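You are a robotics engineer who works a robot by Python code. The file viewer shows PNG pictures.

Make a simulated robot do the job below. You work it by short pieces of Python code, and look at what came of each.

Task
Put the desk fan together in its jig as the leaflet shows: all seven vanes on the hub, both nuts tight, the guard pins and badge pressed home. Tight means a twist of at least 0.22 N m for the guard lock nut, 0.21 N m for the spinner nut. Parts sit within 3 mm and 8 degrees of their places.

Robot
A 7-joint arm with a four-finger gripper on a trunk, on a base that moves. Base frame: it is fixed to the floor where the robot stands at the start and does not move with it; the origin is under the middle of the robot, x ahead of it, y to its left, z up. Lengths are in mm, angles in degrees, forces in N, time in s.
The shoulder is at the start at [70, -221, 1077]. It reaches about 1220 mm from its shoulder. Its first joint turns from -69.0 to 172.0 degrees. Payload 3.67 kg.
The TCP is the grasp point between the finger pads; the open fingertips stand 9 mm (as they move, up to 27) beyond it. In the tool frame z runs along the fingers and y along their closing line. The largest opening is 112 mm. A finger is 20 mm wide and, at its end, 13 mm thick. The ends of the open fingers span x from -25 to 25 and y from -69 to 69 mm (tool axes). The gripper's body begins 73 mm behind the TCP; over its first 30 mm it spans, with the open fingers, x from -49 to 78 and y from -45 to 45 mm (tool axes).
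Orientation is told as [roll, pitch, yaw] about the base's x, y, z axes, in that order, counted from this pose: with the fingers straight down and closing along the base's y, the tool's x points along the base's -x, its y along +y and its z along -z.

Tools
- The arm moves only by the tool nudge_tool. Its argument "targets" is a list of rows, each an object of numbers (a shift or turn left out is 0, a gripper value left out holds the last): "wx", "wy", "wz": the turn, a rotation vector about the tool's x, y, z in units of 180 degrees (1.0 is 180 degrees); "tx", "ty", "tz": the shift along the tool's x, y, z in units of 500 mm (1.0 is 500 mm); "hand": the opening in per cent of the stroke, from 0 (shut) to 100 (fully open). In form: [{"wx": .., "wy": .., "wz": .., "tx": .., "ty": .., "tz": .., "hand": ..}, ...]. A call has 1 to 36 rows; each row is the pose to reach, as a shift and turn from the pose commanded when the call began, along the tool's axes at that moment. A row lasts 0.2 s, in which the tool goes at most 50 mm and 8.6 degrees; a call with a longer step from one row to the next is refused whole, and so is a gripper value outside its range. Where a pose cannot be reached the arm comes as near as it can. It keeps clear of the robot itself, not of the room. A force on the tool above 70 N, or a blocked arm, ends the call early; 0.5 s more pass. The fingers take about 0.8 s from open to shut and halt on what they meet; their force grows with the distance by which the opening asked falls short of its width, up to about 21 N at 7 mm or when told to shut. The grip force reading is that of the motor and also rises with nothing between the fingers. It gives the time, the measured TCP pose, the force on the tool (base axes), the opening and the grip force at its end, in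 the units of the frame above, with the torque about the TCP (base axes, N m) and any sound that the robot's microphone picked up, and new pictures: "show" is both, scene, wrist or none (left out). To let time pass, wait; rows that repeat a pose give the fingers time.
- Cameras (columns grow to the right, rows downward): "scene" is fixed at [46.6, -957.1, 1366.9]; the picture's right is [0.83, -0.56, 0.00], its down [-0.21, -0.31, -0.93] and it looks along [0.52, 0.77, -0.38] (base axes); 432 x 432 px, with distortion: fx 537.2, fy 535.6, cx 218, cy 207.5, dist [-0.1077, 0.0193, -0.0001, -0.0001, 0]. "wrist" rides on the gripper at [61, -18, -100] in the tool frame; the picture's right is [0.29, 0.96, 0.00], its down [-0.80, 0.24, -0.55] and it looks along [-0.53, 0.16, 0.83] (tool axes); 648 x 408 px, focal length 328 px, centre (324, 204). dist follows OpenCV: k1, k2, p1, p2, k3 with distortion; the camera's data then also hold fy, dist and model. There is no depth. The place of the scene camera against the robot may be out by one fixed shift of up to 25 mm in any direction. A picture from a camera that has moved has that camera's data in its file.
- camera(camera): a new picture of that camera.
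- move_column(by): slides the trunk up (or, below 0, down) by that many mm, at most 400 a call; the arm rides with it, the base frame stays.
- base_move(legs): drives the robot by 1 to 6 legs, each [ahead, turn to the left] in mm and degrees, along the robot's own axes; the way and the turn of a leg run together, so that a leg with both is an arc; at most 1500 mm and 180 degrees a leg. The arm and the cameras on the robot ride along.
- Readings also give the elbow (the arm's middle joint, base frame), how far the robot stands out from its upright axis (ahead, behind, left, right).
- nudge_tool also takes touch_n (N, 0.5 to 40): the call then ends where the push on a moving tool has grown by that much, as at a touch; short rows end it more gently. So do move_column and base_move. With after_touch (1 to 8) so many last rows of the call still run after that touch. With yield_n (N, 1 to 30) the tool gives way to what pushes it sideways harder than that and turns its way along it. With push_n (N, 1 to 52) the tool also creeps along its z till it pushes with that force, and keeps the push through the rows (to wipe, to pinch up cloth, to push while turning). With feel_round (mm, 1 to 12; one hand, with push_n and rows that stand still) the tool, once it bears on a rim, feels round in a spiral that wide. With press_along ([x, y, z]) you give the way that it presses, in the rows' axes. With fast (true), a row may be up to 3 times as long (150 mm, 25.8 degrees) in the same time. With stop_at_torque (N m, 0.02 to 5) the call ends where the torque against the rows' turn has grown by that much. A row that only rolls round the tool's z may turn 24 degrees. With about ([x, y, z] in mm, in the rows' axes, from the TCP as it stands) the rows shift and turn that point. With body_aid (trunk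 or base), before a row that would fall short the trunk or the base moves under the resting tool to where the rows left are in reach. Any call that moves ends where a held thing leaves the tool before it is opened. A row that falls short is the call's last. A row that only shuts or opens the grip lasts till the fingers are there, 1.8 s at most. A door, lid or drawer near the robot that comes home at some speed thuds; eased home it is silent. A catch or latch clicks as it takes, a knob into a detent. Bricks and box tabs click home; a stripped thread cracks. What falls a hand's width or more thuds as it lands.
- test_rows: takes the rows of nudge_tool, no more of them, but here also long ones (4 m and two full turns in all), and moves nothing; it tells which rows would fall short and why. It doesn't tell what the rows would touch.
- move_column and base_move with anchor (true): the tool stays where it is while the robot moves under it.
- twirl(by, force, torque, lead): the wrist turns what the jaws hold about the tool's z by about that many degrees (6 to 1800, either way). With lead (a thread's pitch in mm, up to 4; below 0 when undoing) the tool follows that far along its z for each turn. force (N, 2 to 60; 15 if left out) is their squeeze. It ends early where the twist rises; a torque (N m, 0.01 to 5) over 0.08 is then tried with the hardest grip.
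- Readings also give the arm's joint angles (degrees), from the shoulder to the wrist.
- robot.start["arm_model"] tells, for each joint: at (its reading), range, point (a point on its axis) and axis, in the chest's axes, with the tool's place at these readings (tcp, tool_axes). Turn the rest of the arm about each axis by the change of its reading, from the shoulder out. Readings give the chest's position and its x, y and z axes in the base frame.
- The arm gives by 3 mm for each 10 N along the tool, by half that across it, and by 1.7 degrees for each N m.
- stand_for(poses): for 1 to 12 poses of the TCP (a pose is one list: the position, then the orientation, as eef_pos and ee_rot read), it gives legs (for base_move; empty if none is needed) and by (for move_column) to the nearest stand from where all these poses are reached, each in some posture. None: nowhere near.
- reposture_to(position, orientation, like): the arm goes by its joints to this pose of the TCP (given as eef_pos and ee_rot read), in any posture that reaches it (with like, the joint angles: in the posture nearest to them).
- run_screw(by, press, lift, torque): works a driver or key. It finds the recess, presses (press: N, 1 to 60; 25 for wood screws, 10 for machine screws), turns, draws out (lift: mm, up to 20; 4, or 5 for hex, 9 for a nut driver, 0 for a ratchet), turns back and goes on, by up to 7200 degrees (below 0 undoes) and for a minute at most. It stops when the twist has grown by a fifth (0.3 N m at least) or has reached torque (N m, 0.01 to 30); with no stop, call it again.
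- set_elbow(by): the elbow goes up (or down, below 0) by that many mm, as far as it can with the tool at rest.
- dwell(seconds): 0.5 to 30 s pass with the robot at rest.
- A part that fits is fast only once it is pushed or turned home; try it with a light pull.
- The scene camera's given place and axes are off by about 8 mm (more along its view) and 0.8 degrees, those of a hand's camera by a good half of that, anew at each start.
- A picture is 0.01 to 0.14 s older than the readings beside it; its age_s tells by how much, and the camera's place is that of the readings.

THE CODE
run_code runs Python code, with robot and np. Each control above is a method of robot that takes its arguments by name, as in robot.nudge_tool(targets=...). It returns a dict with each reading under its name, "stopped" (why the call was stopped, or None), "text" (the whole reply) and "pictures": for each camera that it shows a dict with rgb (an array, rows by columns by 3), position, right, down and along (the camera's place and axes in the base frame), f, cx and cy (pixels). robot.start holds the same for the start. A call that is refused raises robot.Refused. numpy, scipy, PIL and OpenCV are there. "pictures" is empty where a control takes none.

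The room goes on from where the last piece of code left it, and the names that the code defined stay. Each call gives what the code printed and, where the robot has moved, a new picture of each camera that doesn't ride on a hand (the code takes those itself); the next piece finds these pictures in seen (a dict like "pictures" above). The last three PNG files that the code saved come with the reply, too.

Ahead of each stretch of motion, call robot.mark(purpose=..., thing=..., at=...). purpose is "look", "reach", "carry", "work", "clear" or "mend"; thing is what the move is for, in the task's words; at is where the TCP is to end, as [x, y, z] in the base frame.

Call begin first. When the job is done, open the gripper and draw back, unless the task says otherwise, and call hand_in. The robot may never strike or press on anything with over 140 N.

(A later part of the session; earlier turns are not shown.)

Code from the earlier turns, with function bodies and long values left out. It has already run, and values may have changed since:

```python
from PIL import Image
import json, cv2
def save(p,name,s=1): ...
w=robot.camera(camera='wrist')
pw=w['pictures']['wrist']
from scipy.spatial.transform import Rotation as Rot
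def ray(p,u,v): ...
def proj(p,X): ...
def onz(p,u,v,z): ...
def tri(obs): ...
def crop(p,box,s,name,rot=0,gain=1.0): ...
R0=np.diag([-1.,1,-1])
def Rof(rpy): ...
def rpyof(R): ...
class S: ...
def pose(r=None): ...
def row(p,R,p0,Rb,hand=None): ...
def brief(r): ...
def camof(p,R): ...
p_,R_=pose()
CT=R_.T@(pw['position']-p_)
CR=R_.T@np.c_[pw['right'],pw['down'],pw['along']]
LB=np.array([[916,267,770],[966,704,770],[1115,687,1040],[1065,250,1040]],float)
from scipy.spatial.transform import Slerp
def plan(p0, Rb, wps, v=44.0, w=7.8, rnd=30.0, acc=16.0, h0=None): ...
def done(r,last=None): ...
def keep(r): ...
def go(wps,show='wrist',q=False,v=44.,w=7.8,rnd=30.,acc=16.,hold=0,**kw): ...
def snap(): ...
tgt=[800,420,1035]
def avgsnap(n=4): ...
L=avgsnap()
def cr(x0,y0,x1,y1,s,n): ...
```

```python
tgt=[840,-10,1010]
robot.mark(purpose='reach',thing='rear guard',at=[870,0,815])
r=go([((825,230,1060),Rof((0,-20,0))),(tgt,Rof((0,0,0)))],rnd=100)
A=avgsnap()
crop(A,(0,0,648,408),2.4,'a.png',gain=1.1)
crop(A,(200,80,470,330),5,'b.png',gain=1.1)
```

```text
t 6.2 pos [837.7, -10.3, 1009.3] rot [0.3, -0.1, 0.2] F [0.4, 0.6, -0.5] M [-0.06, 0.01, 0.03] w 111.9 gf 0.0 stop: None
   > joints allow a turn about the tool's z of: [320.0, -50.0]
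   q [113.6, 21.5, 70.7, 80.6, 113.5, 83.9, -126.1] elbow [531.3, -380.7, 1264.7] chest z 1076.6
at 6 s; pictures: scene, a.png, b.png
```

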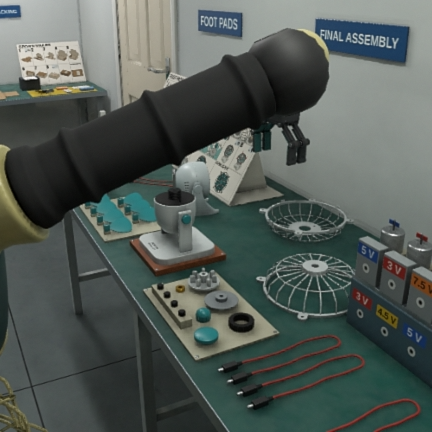

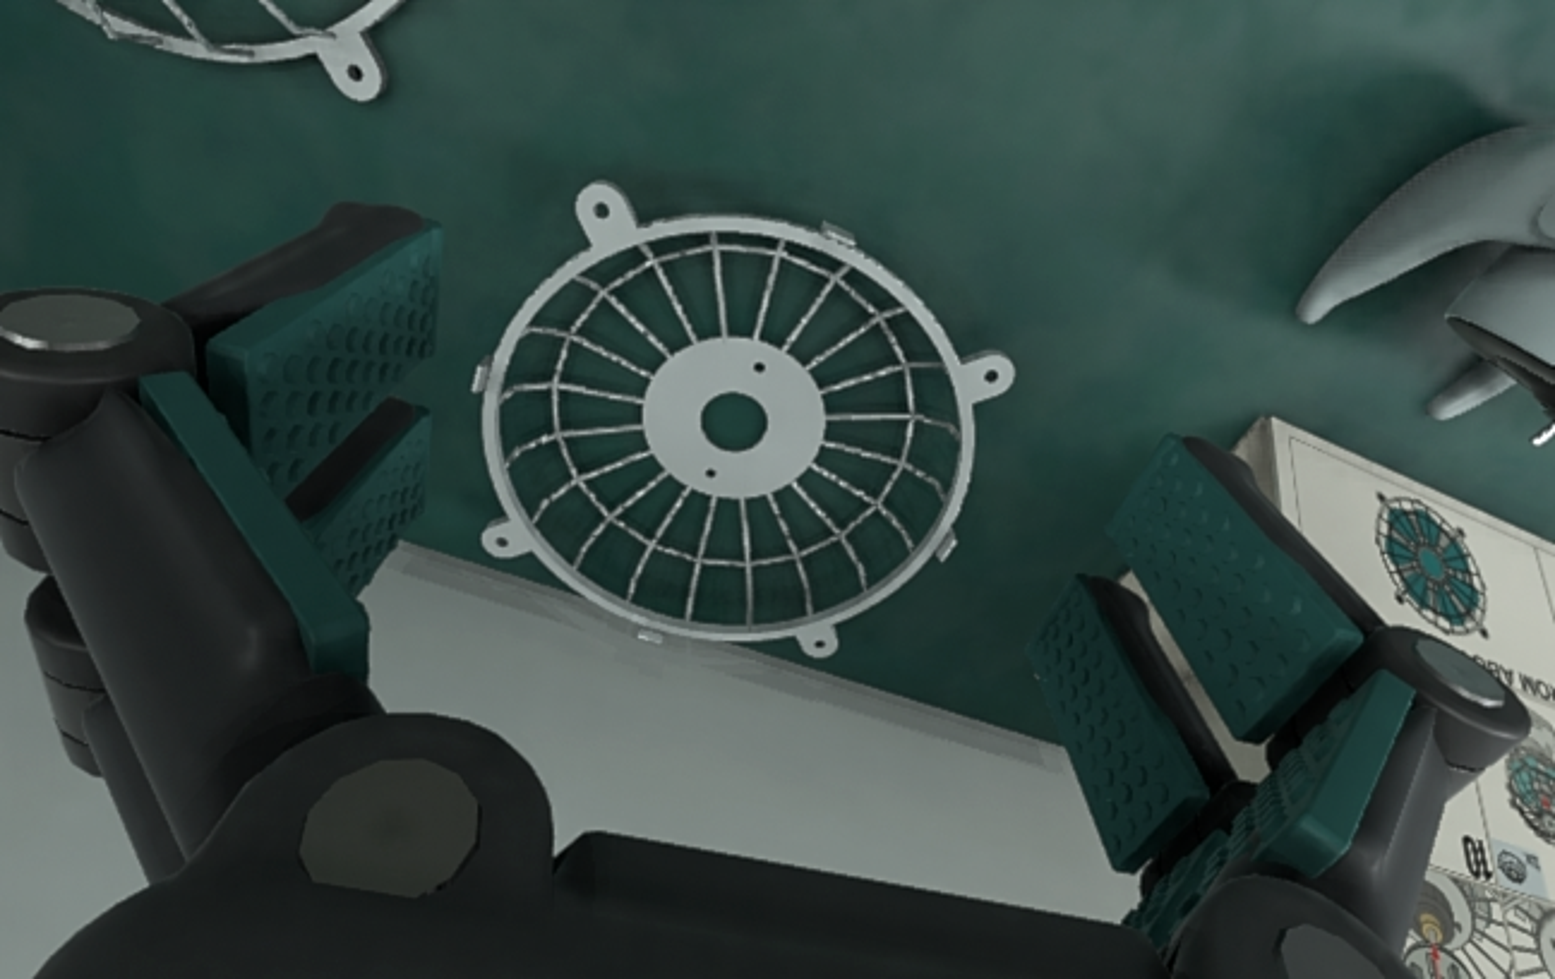

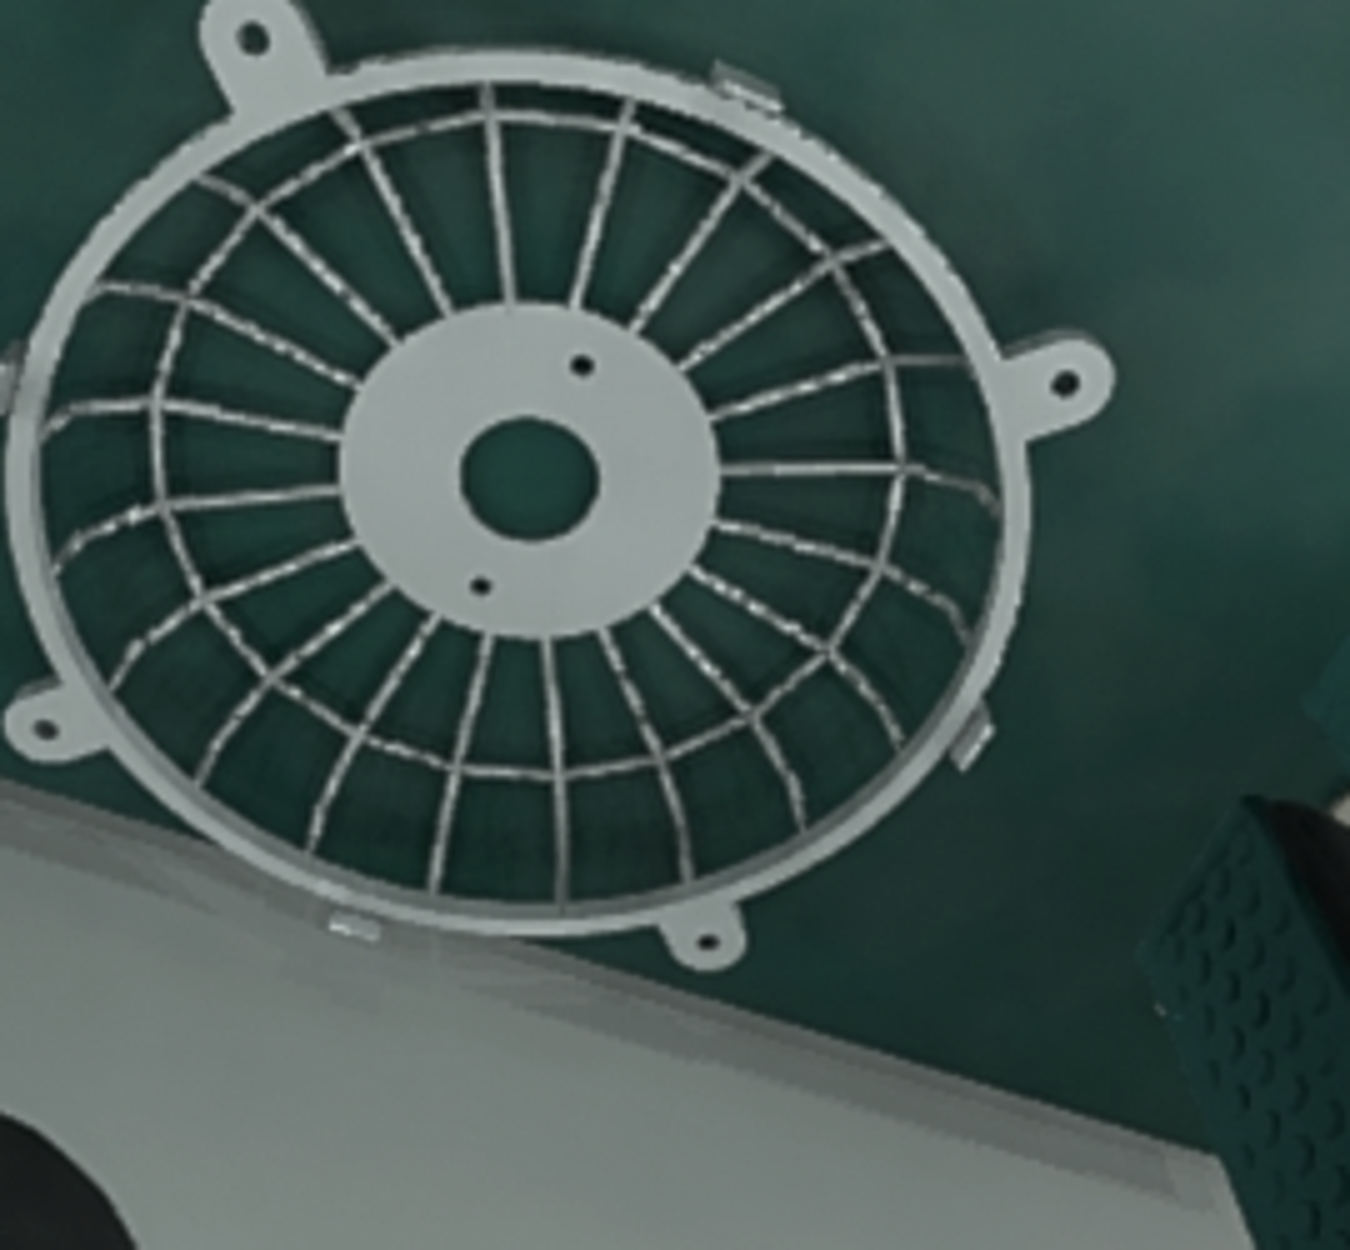

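```python
for p in S.pics:
    ct=p['tR'].T@(p['position']-p['tp']); cr_=p['tR'].T@np.c_[p['right'],p['down'],p['along']]
    print(p['i'],ct,np.degrees(Rot.from_matrix(cr_@CR.T).as_rotvec()))
print(S.r['text'])
def scavg(n=6):
    ims=[]
    for i in range(n):
        r=robot.camera(camera='scene'); ims.append(r['pictures']['scene']['rgb'].astype(float))
    p=dict(r['pictures']['scene']); p['rgb']=np.mean(ims,0).round().astype(np.uint8); return p
SC1=scavg()
def gcrop(p,box,s,name,gain=1.0,step=10,marks=None,gamma=1.0,grid=True):
    from PIL import ImageDraw
    a=np.clip(255*(p['rgb'].astype(float)*gain/255)**gamma,0,255).astype(np.uint8)
    im=Image.fromarray(a).crop(box); im=im.resize((int(im.width*s),int(im.height*s)),Image.BICUBIC)
    d=ImageDraw.Draw(im)
    X=lambda u:(u-box[0]+0.5)*s; Y=lambda v:(v-box[1]+0.5)*s
    if grid:
        for u in range(-(-box[0]//step)*step,box[2],step):
            d.line([(X(u),0),(X(u),8)],fill=(255,255,0)); d.text((X(u)-8,10),str(u),fill=(255,255,0))
        for v in range(-(-box[1]//step)*step,box[3],step):
            d.line([(0,Y(v)),(8,Y(v))],fill=(255,255,0)); d.text((10,Y(v)-5),str(v),fill=(255,255,0))
    for m in (marks or []):
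        uv,c=m
        for u,v in np.atleast_2d(uv):
            d.ellipse([X(u)-1.5,Y(v)-1.5,X(u)+1.5,Y(v)+1.5],fill=c)
    im.save(name)
gcrop(SC1,(250,185,370,325),9,'a.png',1.1)
```

```text
0 [ 62.27 -20.4  -99.49] [-0. -0.  0.]
1 [  61.49  -18.   -100.7 ] [-0.06  0.15  0.11]
2 [  61.49  -18.   -100.7 ] [-0.06  0.15  0.11]
3 [ 61.5  -18.67 -98.81] [0.04 0.09 0.02]
4 [ 61.5  -18.67 -98.81] [0.04 0.09 0.02]
clock: 6.2
eef_pos: [837.7, -10.3, 1009.3]
ee_rot: [0.3, -0.1, 0.2]
ft_force: [0.4, 0.6, -0.5]
moment: [-0.06, 0.01, 0.03]
gripper_width: 111.9
grip_force: 0.0
joint angles: [113.6, 21.5, 70.7, 80.6, 113.5, 83.9, -126.1]
elbow: [531.3, -380.7, 1264.7]
joints allow a turn about the tool's z of: [320.0, -50.0]
trunk travel left (down, up): [-525.0, 315.0]
robot x, y, heading: [-1.9, 0.0, 0.0]
stands out: [896.0, 280.0, 300.0, 474.0]
chest position: [0.1, 0.3, 1076.6]
chest axes: [[1.0, 0.0, -0.0002], [0.0, 1.0, -0.0001], [0.0002, 0.0001, 1.0]]
at 6 s; pictures: a.png
```

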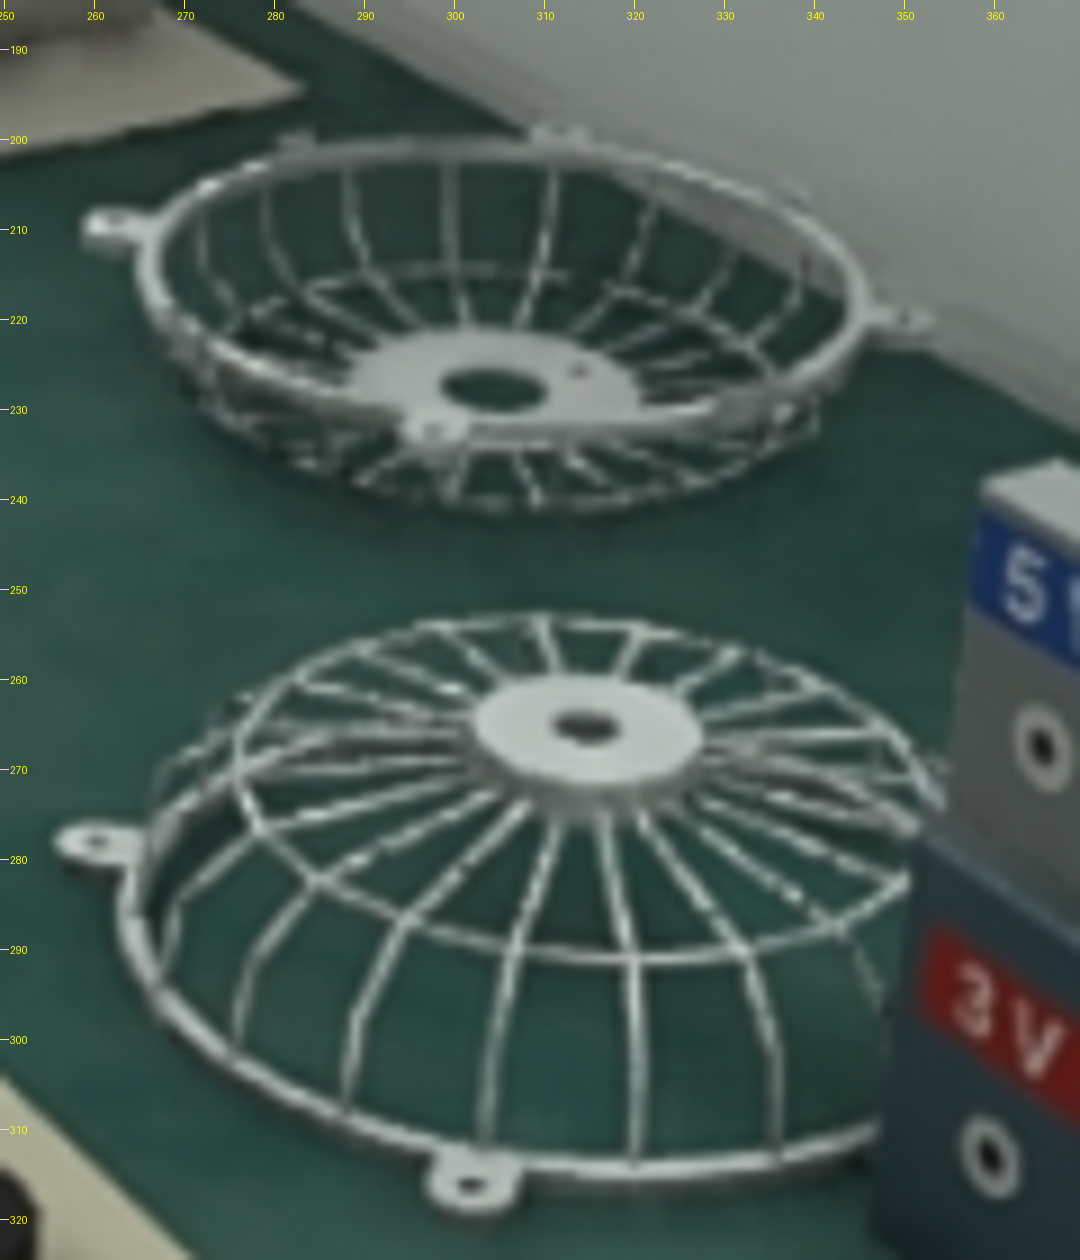

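```python
from scipy import ndimage as ndi, optimize as opt
def gray(p): return p['rgb'].astype(float).mean(2)
def blob(p,u,v,r,dark=True,ch=None):
    g=gray(p) if ch is None else ch
    for it in range(3):
        yy,xx=np.mgrid[max(0,int(v-r-2)):min(g.shape[0],int(v+r+3)),max(0,int(u-r-2)):min(g.shape[1],int(u+r+3))]
        d=np.hypot(xx-u,yy-v); a=g[yy,xx]
        bg=np.median(a[(d>r-1)&(d<r+1)]); wt=(bg-a) if dark else (a-bg)
        wt=np.where(d<=r,wt,0); wt=np.clip(wt-0.2*wt.max(),0,None)
        u,v=(wt*xx).sum()/wt.sum(),(wt*yy).sum()/wt.sum()
    return np.array([u,v])
rg={}
for n,(u,v,r) in dict(l0=(601,210,6),l1=(991,375,5),l2=(820,644,4),l3=(502,541,4),h0=(759,367,5),h1=(711,472,5),c=(734,421,19)).items():
    rg[n]=blob(A,u/2.4,v/2.4,r); print(n,rg[n])
fgl=blob(A,355/2.4,72/2.4,6); print(fgl)
print('c',tri([(A,*rg['c']),(S.pics[0],176,295)]), tri([(A,*rg['c']),(SC1,304.3,227.8)]))
print('l0',tri([(A,*rg['l0']),(SC1,297.6,232.2)]),'l1',tri([(A,*rg['l1']),(SC1,262.5,208.9)]),'l3',tri([(A,*rg['l3']),(SC1,350,219.8)]))
gcrop(S.pics[0],(145,255,235,325),12,'a.png',1.2)
for zp in (765,770,775):
    def res(x):
        cx,cy,yaw,zr,Rl,Rh,yh=x; o=[]
        for i in range(4):
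            a=np.radians(yaw-90*i); o+=list(proj(A,[cx+Rl*np.cos(a),cy+Rl*np.sin(a),zr])[0]-rg['l%d'%i])
        for i in range(2):
            a=np.radians(yh+180*i); o+=list(proj(A,[cx+Rh*np.cos(a),cy+Rh*np.sin(a),zp])[0]-rg['h%d'%i])
        return o
    s=opt.least_squares(res,[965,0,-135,815,118,28,180]); print(zp,s.x,s.fun.round(2))
```

```text
l0 [250.34  87.29]
l1 [412.67 156.37]
l2 [341.16 268.02]
l3 [208.77 225.51]
h0 [315.97 152.64]
h1 [295.68 196.81]
c [305.41 175.46]
[147.59  29.95]
c (array([951.89,   4.12, 785.86]), [0.89, 0.89]) (array([963.73,   0.95, 775.78]), [7.12, 7.12])
l0 (array([871.48, -72.13, 814.96]), [6.92, 6.92]) l1 (array([887.92,  88.34, 820.98]), [7.23, 7.23]) l3 (array([1039.7 ,  -90.5 ,  811.53]), [6.62, 6.62])
765 [ 962.94    5.47 -141.59  804.71  120.39   32.48  173.44] [ 0.12  0.12  0.12 -0.03  0.02 -0.29 -0.23  0.16 -0.04 -0.   -0.04 -0.  ]
770 [ 960.22    4.96 -141.59  809.13  118.63   32.01  173.44] [ 0.12  0.12  0.12 -0.03  0.02 -0.29 -0.23  0.16 -0.04 -0.   -0.04 -0.  ]
775 [ 957.5     4.44 -141.59  813.55  116.88   31.54  173.44] [ 0.12  0.12  0.12 -0.03  0.02 -0.29 -0.23  0.16 -0.04 -0.   -0.04 -0.  ]
at 6 s; pictures: a.png
```

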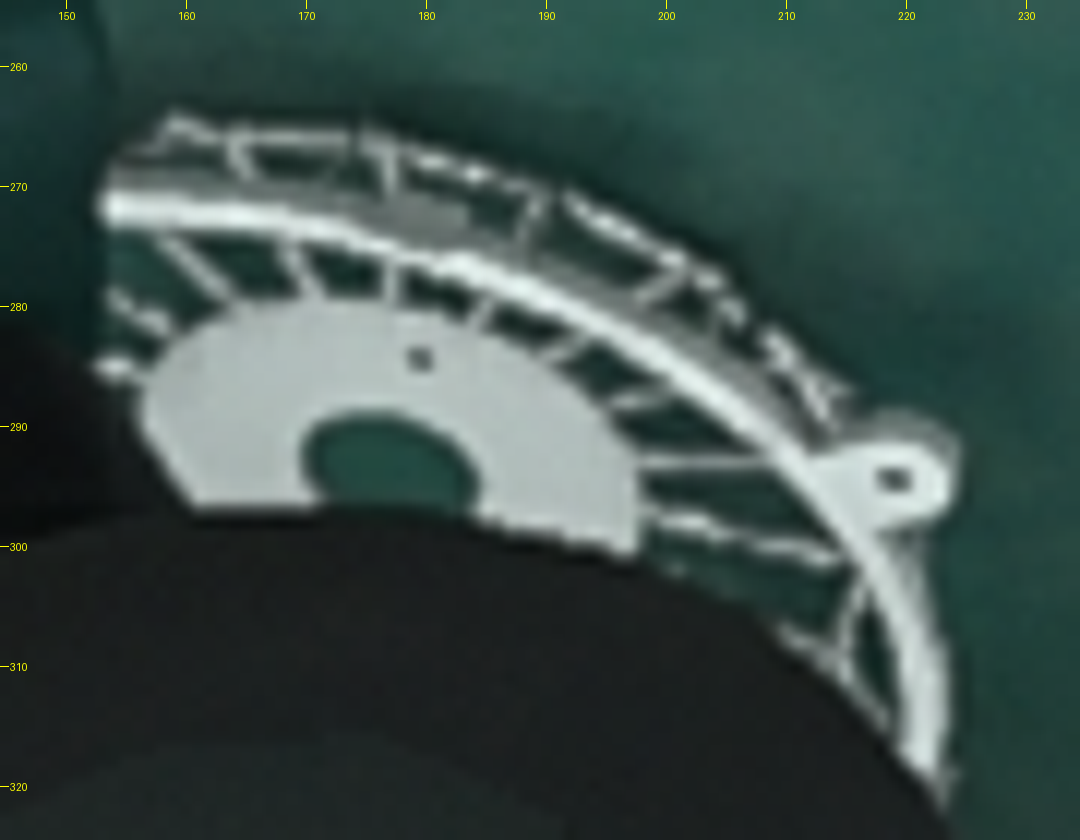

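```python
W0=S.pics[0]
h0w=blob(W0,179.5,284.3,3); l1w=blob(W0,219,294.3,3); print(h0w,l1w)
print(tri([(A,*rg['h0']),(W0,*h0w)]),tri([(A,*rg['l1']),(W0,*l1w)]))
def ortho(p,c,half,z,s,name=None,gain=1.0,gamma=1.0,step=10,marks=None):
    # top view: x up, y to the left
    from PIL import ImageDraw
    n=int(2*half*s); ii,jj=np.mgrid[0:n,0:n]
    X=c[0]+half-(ii+0.5)/s; Y=c[1]+half-(jj+0.5)/s
    uv=proj(p,np.c_[X.ravel(),Y.ravel(),np.full(n*n,z)]).reshape(n,n,2).astype(np.float32)
    im=cv2.remap(p['rgb'],uv[...,0],uv[...,1],cv2.INTER_CUBIC)
    if name:
        a=np.clip(255*(im.astype(float)*gain/255)**gamma,0,255).astype(np.uint8)
        I=Image.fromarray(a); d=ImageDraw.Draw(I)
        for x in range(int(np.ceil((c[0]-half)/step))*step,int(c[0]+half),step):
            yy=(c[0]+half-x)*s; d.line([(0,yy),(8,yy)],fill=(255,255,0)); d.text((10,yy-5),str(x),fill=(255,255,0))
        for y in range(int(np.ceil((c[1]-half)/step))*step,int(c[1]+half),step):
            xx=(c[1]+half-y)*s; d.line([(xx,0),(xx,8)],fill=(255,255,0)); d.text((xx-8,10),str(y),fill=(255,255,0))
        for pts,col in (marks or []):
            for q in np.atleast_2d(pts):
                xx=(c[1]+half-q[1])*s; yy=(c[0]+half-q[0])*s; d.ellipse([xx-1.5,yy-1.5,xx+1.5,yy+1.5],fill=col)
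        I.save(name)
    return im
ortho(A,(960,5),135,809,4,'b.png',step=20)
gcrop(W0,(170,150,260,255),10,'a.png',1.5,gamma=0.6)
gcrop(SC1,(145,160,205,225),16,'c.png',1.2,gamma=0.6)
```

```text
[179.54 284.47] [219.04 294.48]
(array([924.08,   8.05, 780.42]), [0.63, 0.63]) (array([883.49,  94.4 , 818.7 ]), [0.68, 0.68])
at 6 s; pictures: b.png, a.png, c.png
```

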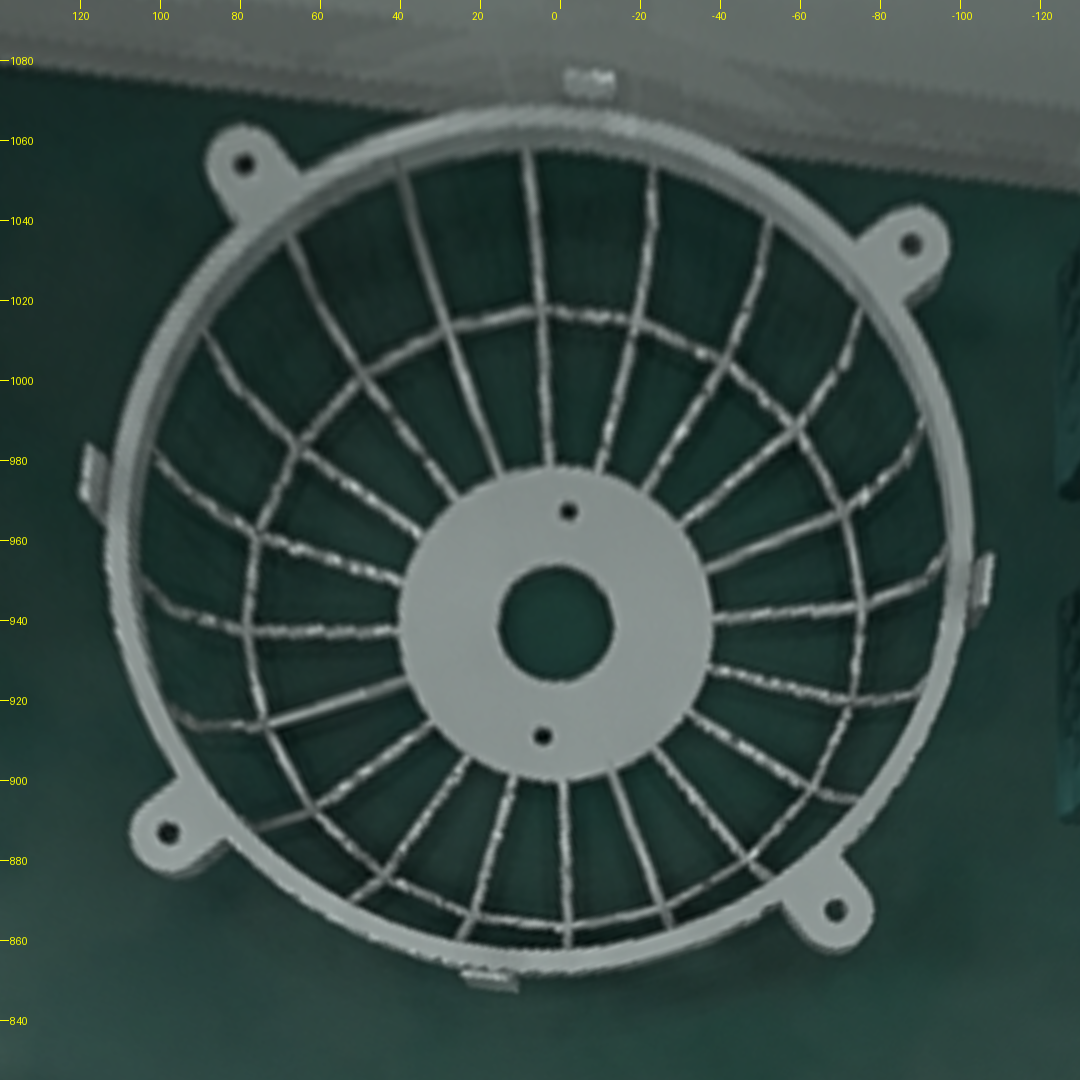

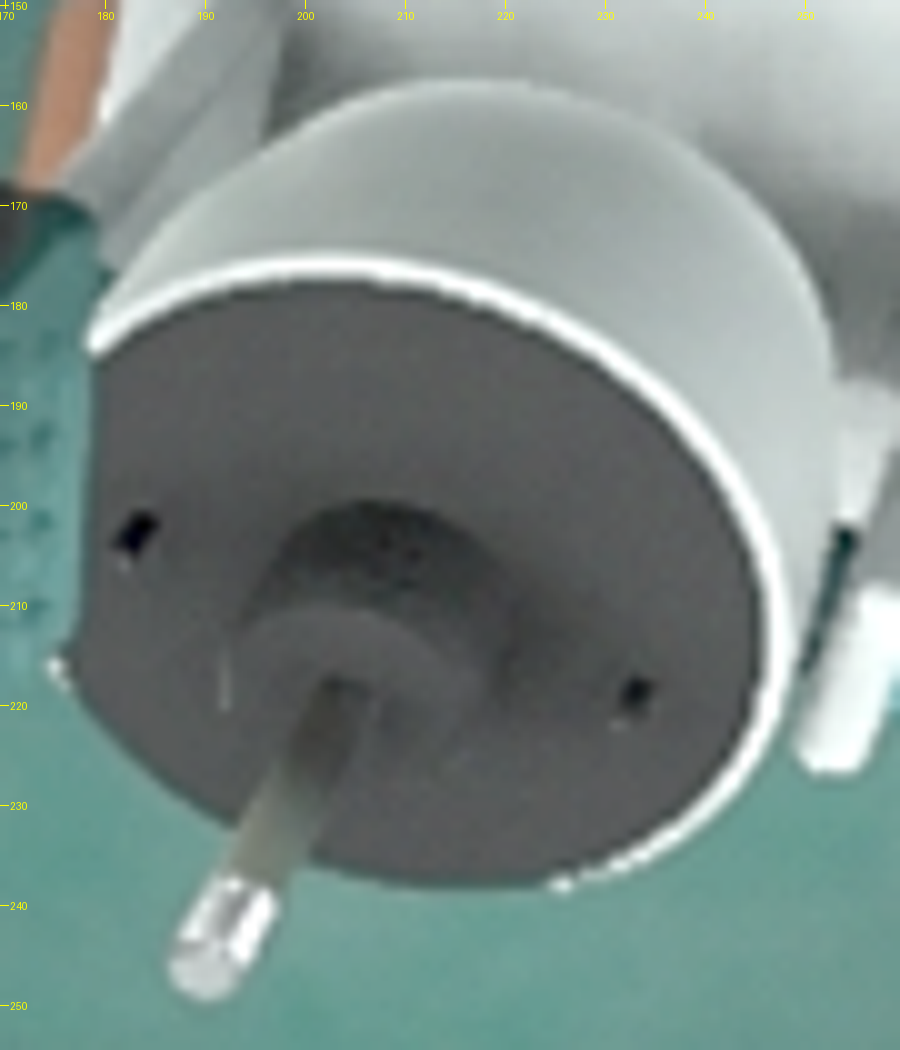

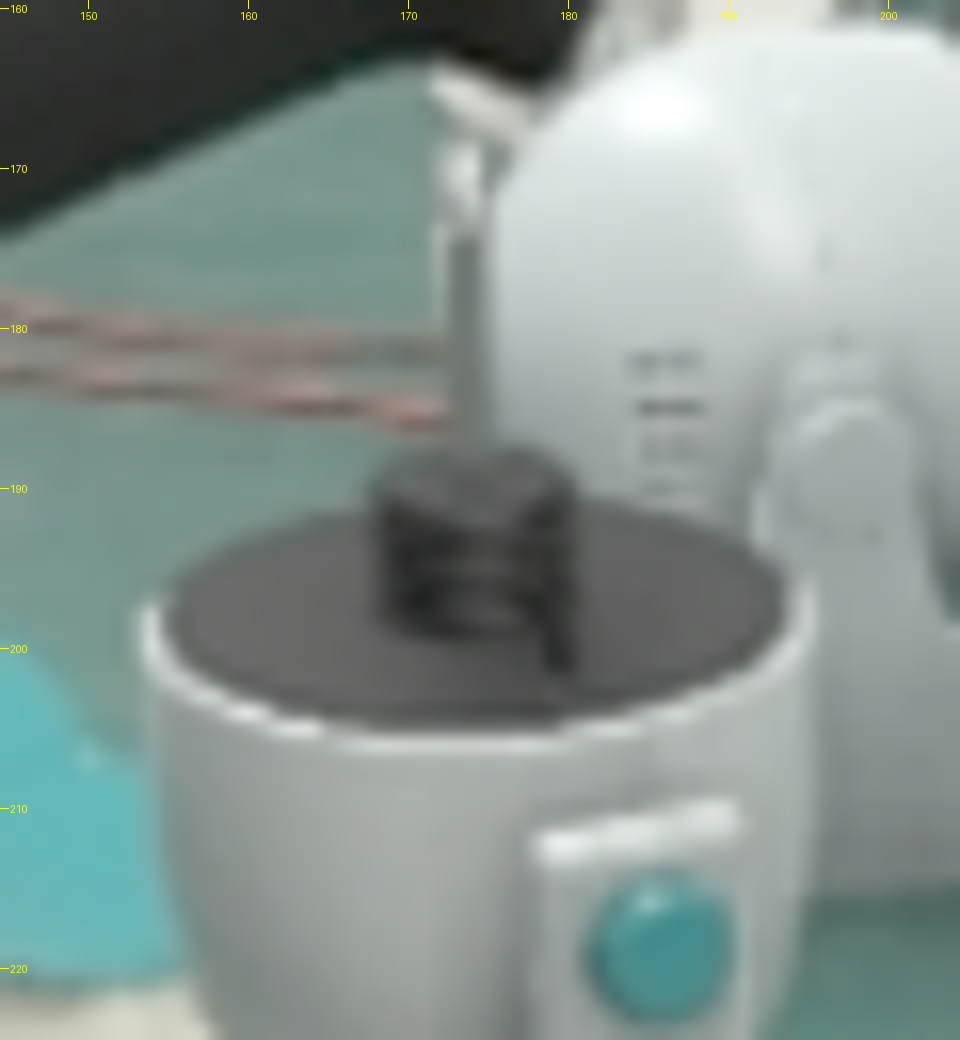

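```python
TC=dict(position=np.array([61.6,-18.5,-99.8]),right=CR[:,0],down=CR[:,1],along=CR[:,2],f=328.2,cx=324.,cy=204.)
def padpts(w,zt):
    return np.array([[x,s*w/2,z] for s in(-1,1) for x in(25,5,-5,-25) for z in (zt,zt-10,zt-20,zt-30)],float)
uv=proj(TC,padpts(112,9))
gcrop(A,(70,70,210,270),6,'a.png',1.6,marks=[(uv,(255,0,0))],gamma=0.7)
gcrop(A,(415,165,585,380),6,'b.png',1.6,marks=[(uv,(255,0,0))],gamma=0.7)
```

```text
at 6 s; pictures: a.png, b.png
```

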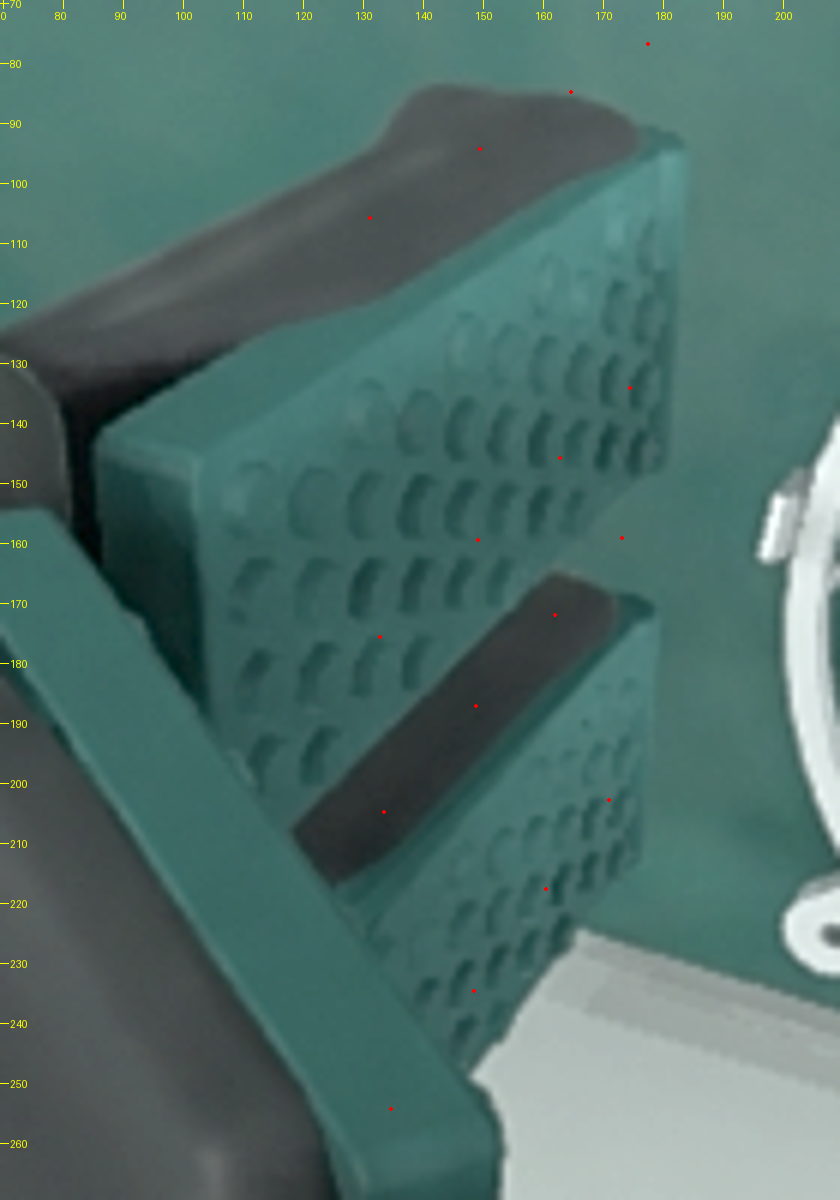

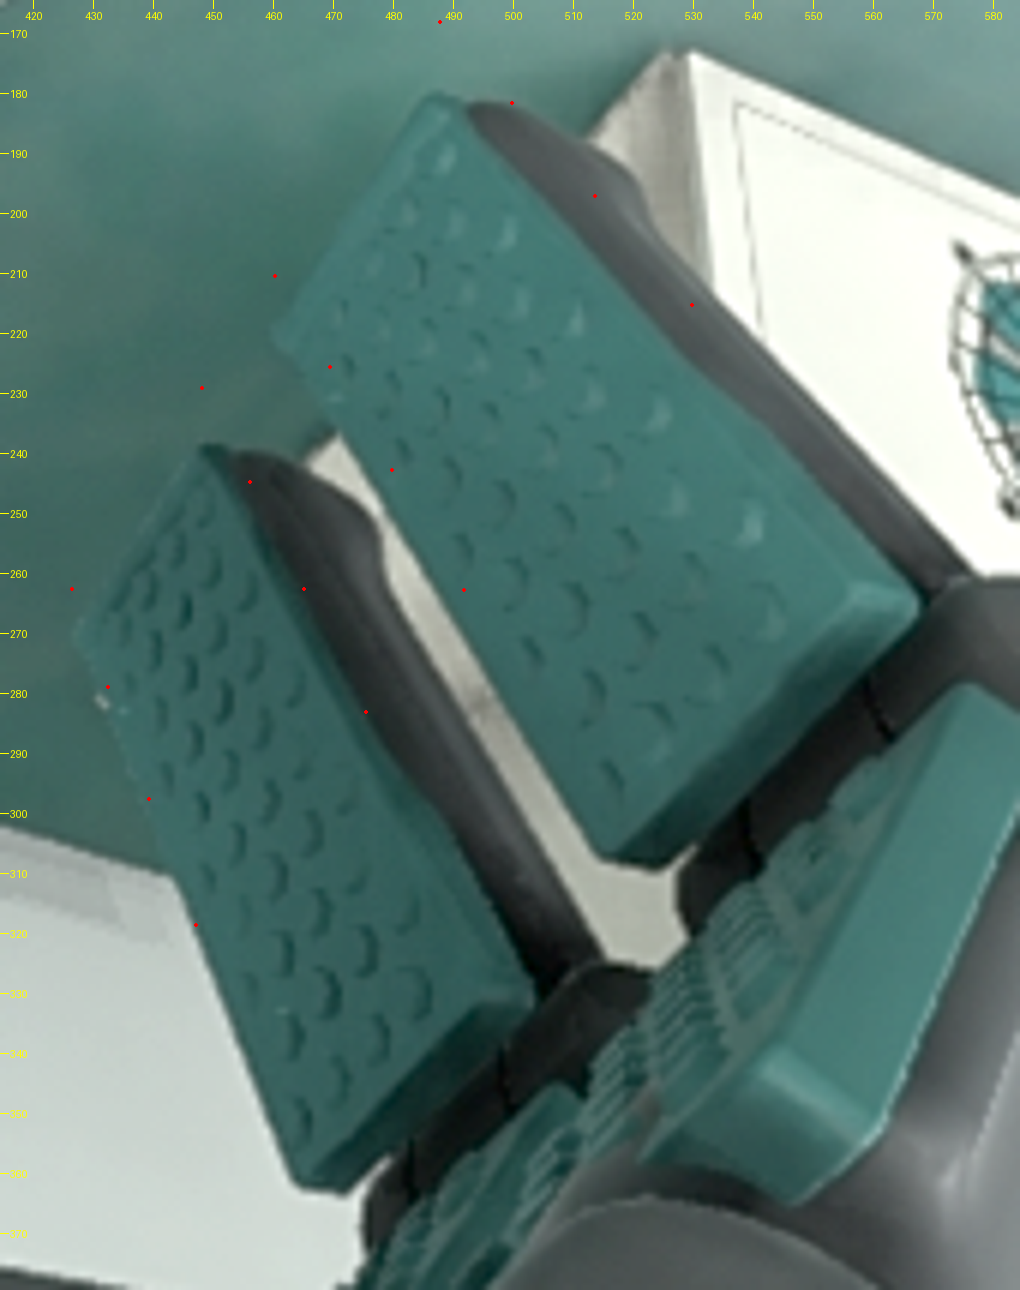

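```python
obs=[(-1,'a',0,(183.5,94)),(-1,'b',0,(181,148)),(-1,'-b',0,(179.5,171.5)),(-1,'-a',0,(176.5,216)),(-1,'a',1,(102,146)),
     (1,'a',0,(486,180.5)),(1,'b',0,(459,220)),(1,'-b',0,(447.5,239.5)),(1,'-a',0,(426,271)),(1,'a',1,(557,262)),(1,'b',1,(514.5,308)),(1,'-b',1,(493.5,331.5)),(1,'-a',1,(464,362))]
def tcam(x):
    Rm=Rot.from_rotvec(np.radians(x[3:6])).as_matrix()@CR
    return dict(position=np.array([61.6,-18.5,-99.8])+x[:3],right=Rm[:,0],down=Rm[:,1],along=Rm[:,2],f=328.2,cx=324.,cy=204.)
def res(x):
    a,b,zt,Lp,hw=x[6:]; c=tcam(x); o=[]
    for s,xn,k,uv in obs:
        X=[eval(xn,dict(a=a,b=b)),s*hw,zt-k*Lp]; o+=list((proj(c,X)[0]-uv)/0.8)
    return o+list(x[:3]/3)+list(x[3:6]/0.35)+[(a-25)/1,(b-5)/1,(zt-9)/0.7,(hw-56)/0.5]
s=opt.least_squares(res,[0]*6+[25,5,9,40,56]); print(s.x,s.fun.round(1))
print(np.sqrt(np.diag(np.linalg.inv(s.jac.T@s.jac))))
```

```text
[ 2.42 -0.51 -0.81  0.45  1.06  0.43 24.72  5.27  9.04 45.07 55.9 ] [-0.9 -0.7 -1.9 -1.4 -1.9  0.9 -1.3 -3.1  3.3  2.3 -0.2 -1.6  1.6 -0.5  0.6 -0.6  1.9  0.2 -0.2 -1.3 -1.   0.9  0.5 -1.1 -2.   4.3  0.8 -0.2 -0.3
  1.3  3.   1.2 -0.3  0.3  0.1 -0.2]
[0.61 0.47 1.13 0.17 0.18 0.12 0.24 0.14 0.68 0.44 0.46]
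at 6 s; pictures: none, as the robot has not moved
```

```python
GC=np.array([955,4.]); phi=284.9
gp=GC+102*np.array([np.cos(np.radians(phi)),np.sin(np.radians(phi))])
Rg=Rof((0,0,phi-270))
robot.mark(purpose='reach',thing='rear guard',at=[gp[0],gp[1],833])
r=go([((gp[0],gp[1],885),Rg,32)])
B=avgsnap()
crop(B,(0,0,648,408),2.4,'a.png',gain=1.1)
```

```text
t 8.1 pos [982.6, -94.5, 885.2] rot [0.1, 0.1, 15.2] F [-0.4, 0.4, 0.0] M [0.02, -0.01, -0.03] w 35.7 gf 0.0 stop: None
   > joints allow a turn about the tool's z of: [350.0, -10.0]
   q [100.9, 16.8, 69.5, 54.8, 108.7, 82.3, -160.3] elbow [568.6, -336.0, 1160.3] chest z 1076.6
at 8 s; pictures: scene, a.png
```

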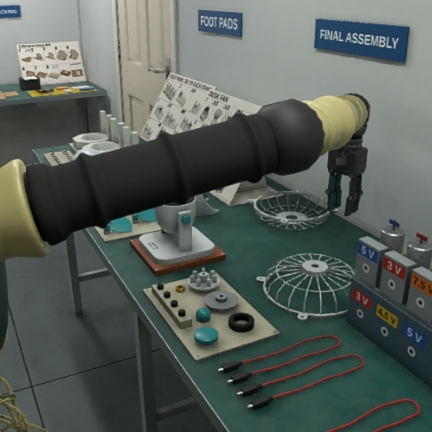

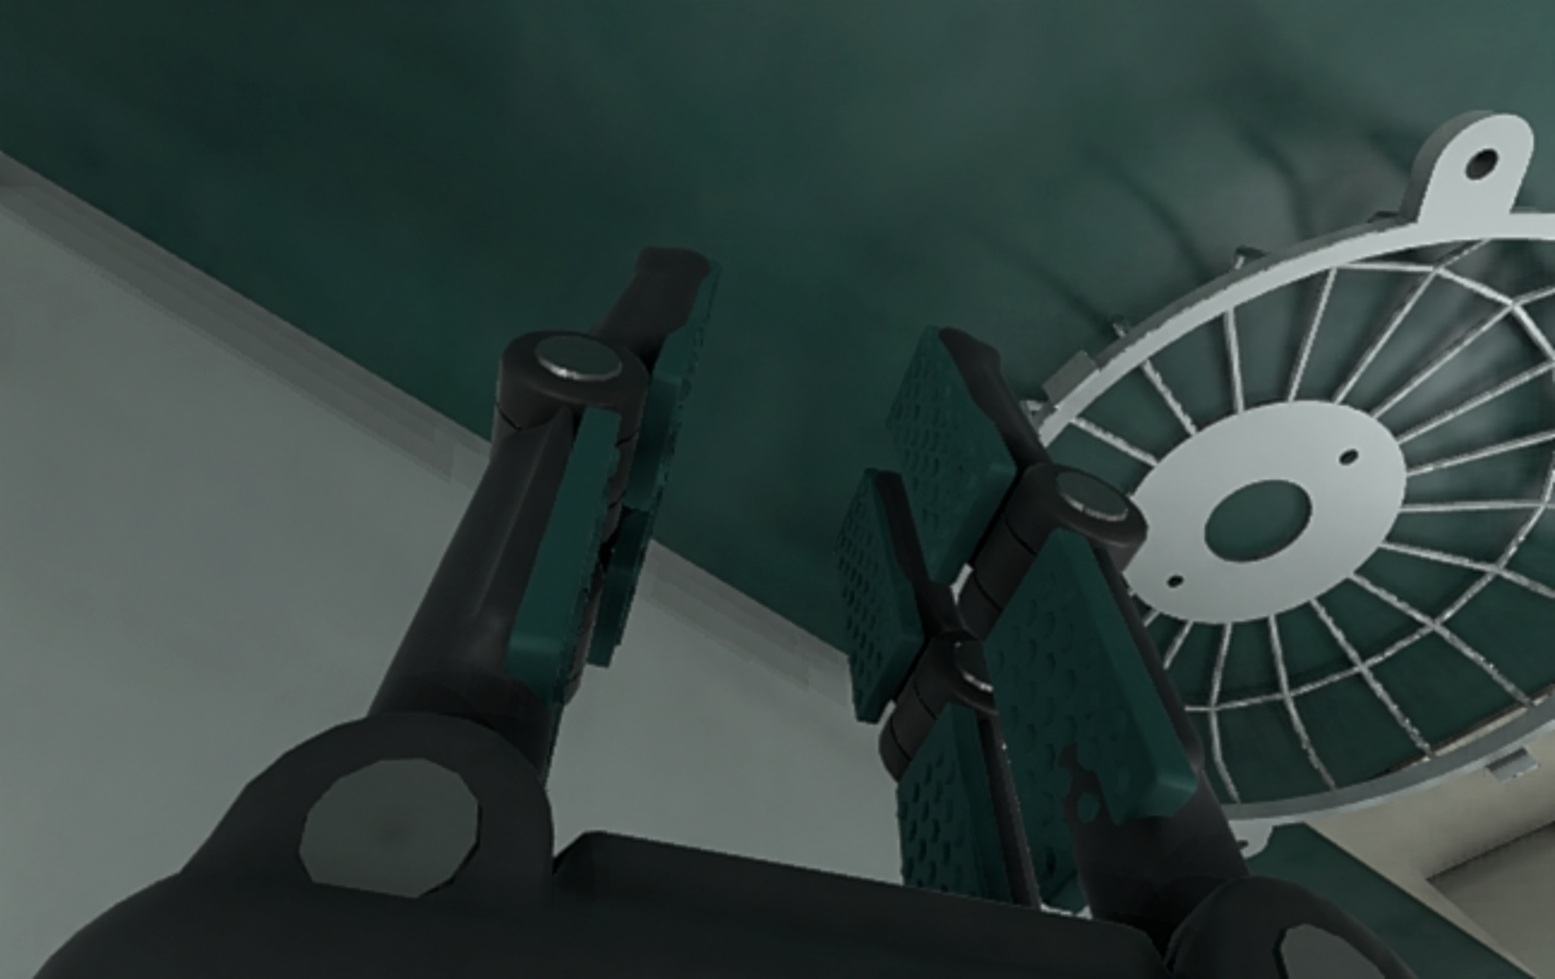

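```python
rb={}
for n,(u,v,r) in dict(l0=(1481,163,10),h0=(1348,457,6),h1=(1175,581,5),c=(1258,520,28)).items():
    rb[n]=blob(B,u/2.4,v/2.4,r); print(n,rb[n],tri([(A,*rg[n]),(B,*rb[n])]))
print({k:v for k,v in B.items() if k!='rgb'})
print(proj(B,[[924,8,780],[955,4,780],[873,-68,818]]))
```

```text
l0 [617.25  67.78] (array([873.55, -48.46, 865.88]), [26.46, 26.46])
h0 [561.54 190.03] (array([919.61,   9.32, 837.01]), [20.82, 20.82])
h1 [489.23 241.77] (array([963.16,  -0.75, 845.12]), [16.61, 16.61])
c [523.78 217.34] (array([941.75,   4.13, 841.16]), [18.85, 18.85])
{'position': array([ 927.8, -129. ,  985.8]), 'right': array([-0.53,  0.85,  0.  ]), 'down': array([0.71, 0.44, 0.55]), 'along': array([ 0.47,  0.29, -0.83]), 'f': 328.2, 'cx': 324.0, 'cy': 204.0, 'age_s': 0.021, 'tp': array([982.6, -94.5, 885.2]), 'tR': array([[-0.97, -0.26, -0.  ],
       [-0.26,  0.97,  0.  ],
       [ 0.  ,  0.  , -1.  ]]), 'w': 35.7, 'i': 6}
[[508.67 115.88]
 [468.52 150.82]
 [524.35 -56.7 ]]
at 8 s; pictures: none, as the robot has not moved
```

```python
SC2=scavg()
gcrop(SC2,(240,125,385,260),8,'a.png',1.2)
gcrop(SC1,(240,125,385,260),8,'b.png',1.2)
print(S.r['text'])
```

```text
clock: 8.1
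eef_pos: [982.6, -94.5, 885.2]
ee_rot: [0.1, 0.1, 15.2]
ft_force: [-0.4, 0.4, 0.0]
moment: [0.02, -0.01, -0.03]
gripper_width: 35.7
grip_force: 0.0
joint angles: [100.9, 16.8, 69.5, 54.8, 108.7, 82.3, -160.3]
elbow: [568.6, -336.0, 1160.3]
joints allow a turn about the tool's z of: [350.0, -10.0]
trunk travel left (down, up): [-525.0, 315.0]
robot x, y, heading: [-1.9, 0.0, 0.0]
stands out: [1040.0, 280.0, 300.0, 435.0]
chest position: [-0.0, 0.0, 1076.6]
chest axes: [[1.0, -0.0001, -0.0001], [0.0001, 1.0, 0.0002], [0.0001, -0.0002, 1.0]]
at 8 s; pictures: a.png, b.png
```

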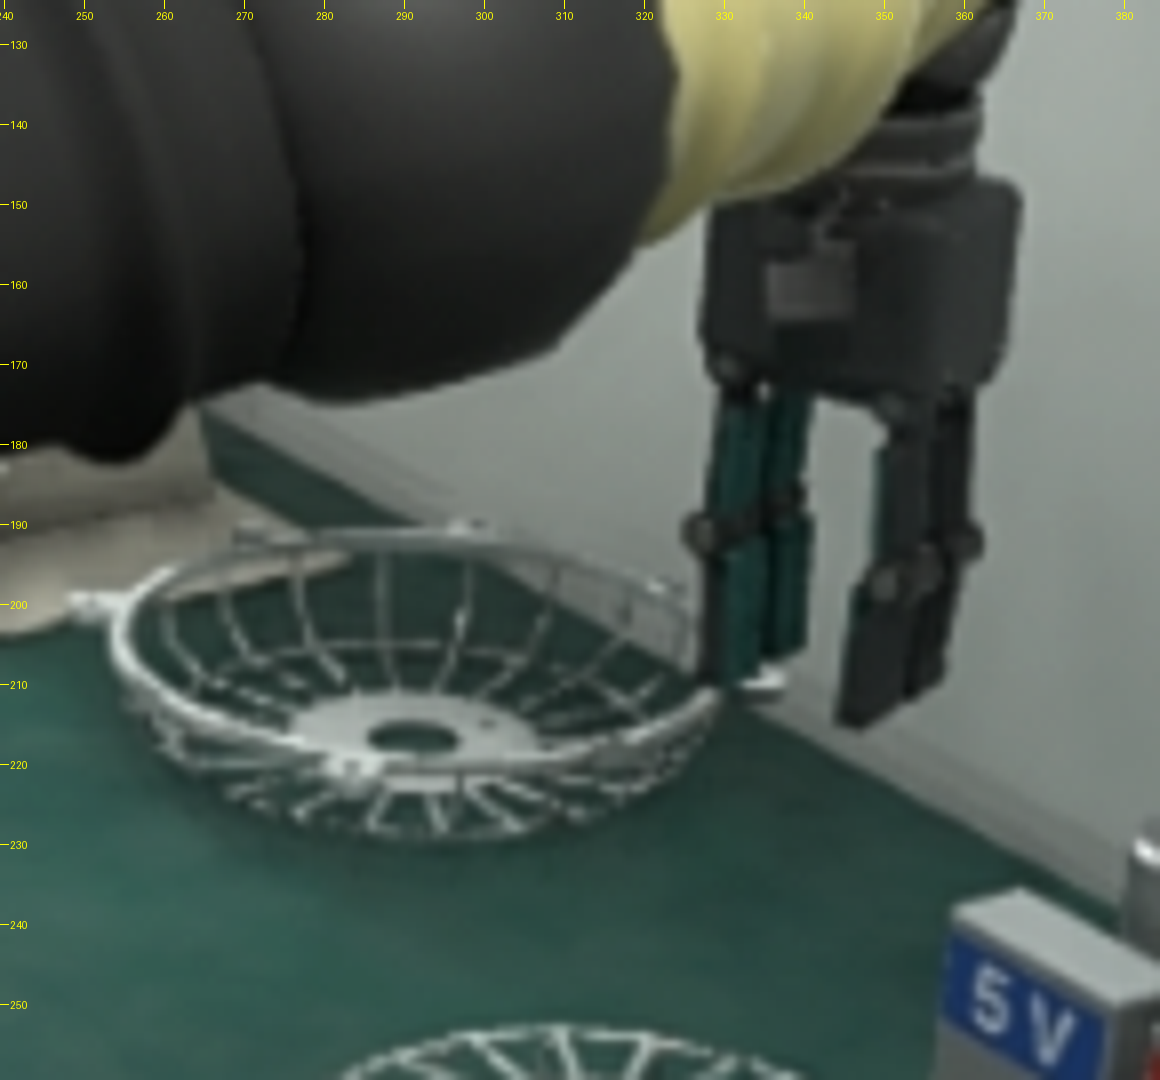

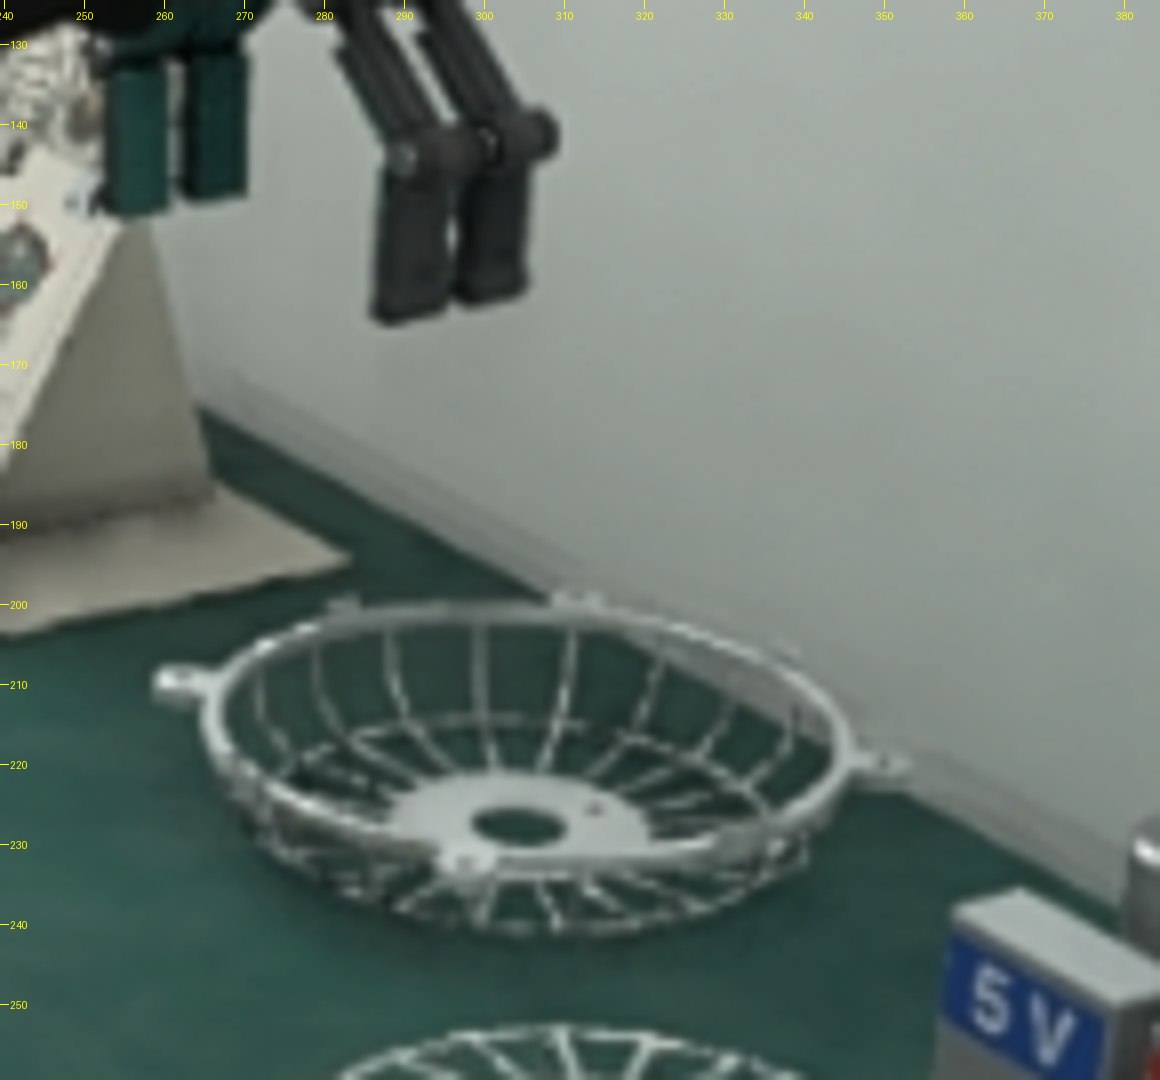

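```python
B2=avgsnap()
for n,r_ in dict(l0=10,h0=6,h1=5).items(): print(n,blob(B2,*rb[n],r_)-rb[n])
def fitrg(p,ob,x0,zp=None,Rl=115.,Rh=31.03,dz=38.):
    def res(x):
        cx,cy,yaw=x[:3]; z=x[3] if zp is None else zp; o=[]
        for i in range(4):
            a=np.radians(yaw-90*i)
            if 'l%d'%i in ob: o+=list(proj(p,[cx+Rl*np.cos(a),cy+Rl*np.sin(a),z+dz])[0]-ob['l%d'%i])
        for i in range(2):
            a=np.radians(yaw-45+180*i)
            if 'h%d'%i in ob: o+=list(proj(p,[cx+Rh*np.cos(a),cy+Rh*np.sin(a),z])[0]-ob['h%d'%i])
        return o
    s=opt.least_squares(res,x0); return s.x,s.fun
print(fitrg(B,rb,[970,80,218,780]))
print(fitrg(A,rg,[970,0,218,780]))
print(onz(SC2,291,216.8,780),onz(SC1,304.3,227.8,780))
x,_=fitrg(B,rb,[970,80,218,780])
ortho(B,x[:2],135,x[3]+38,4,'a.png',step=20)
```

```text
l0 [-0. -0.]
h0 [ 0. -0.]
h1 [-0.  0.]
(array([971.83,  77.05, 218.66, 783.98]), array([ 0.04,  0.09, -0.02, -0.29, -0.06,  0.18]))
(array([954.59,   3.9 , 218.42, 780.29]), array([ 0.12,  0.13,  0.12, -0.03,  0.02, -0.29, -0.23,  0.17, -0.03, -0.02, -0.05, -0.03]))
[987.07  71.6  780.  ] [966.69  -5.35 780.  ]
at 8 s; pictures: a.png
```

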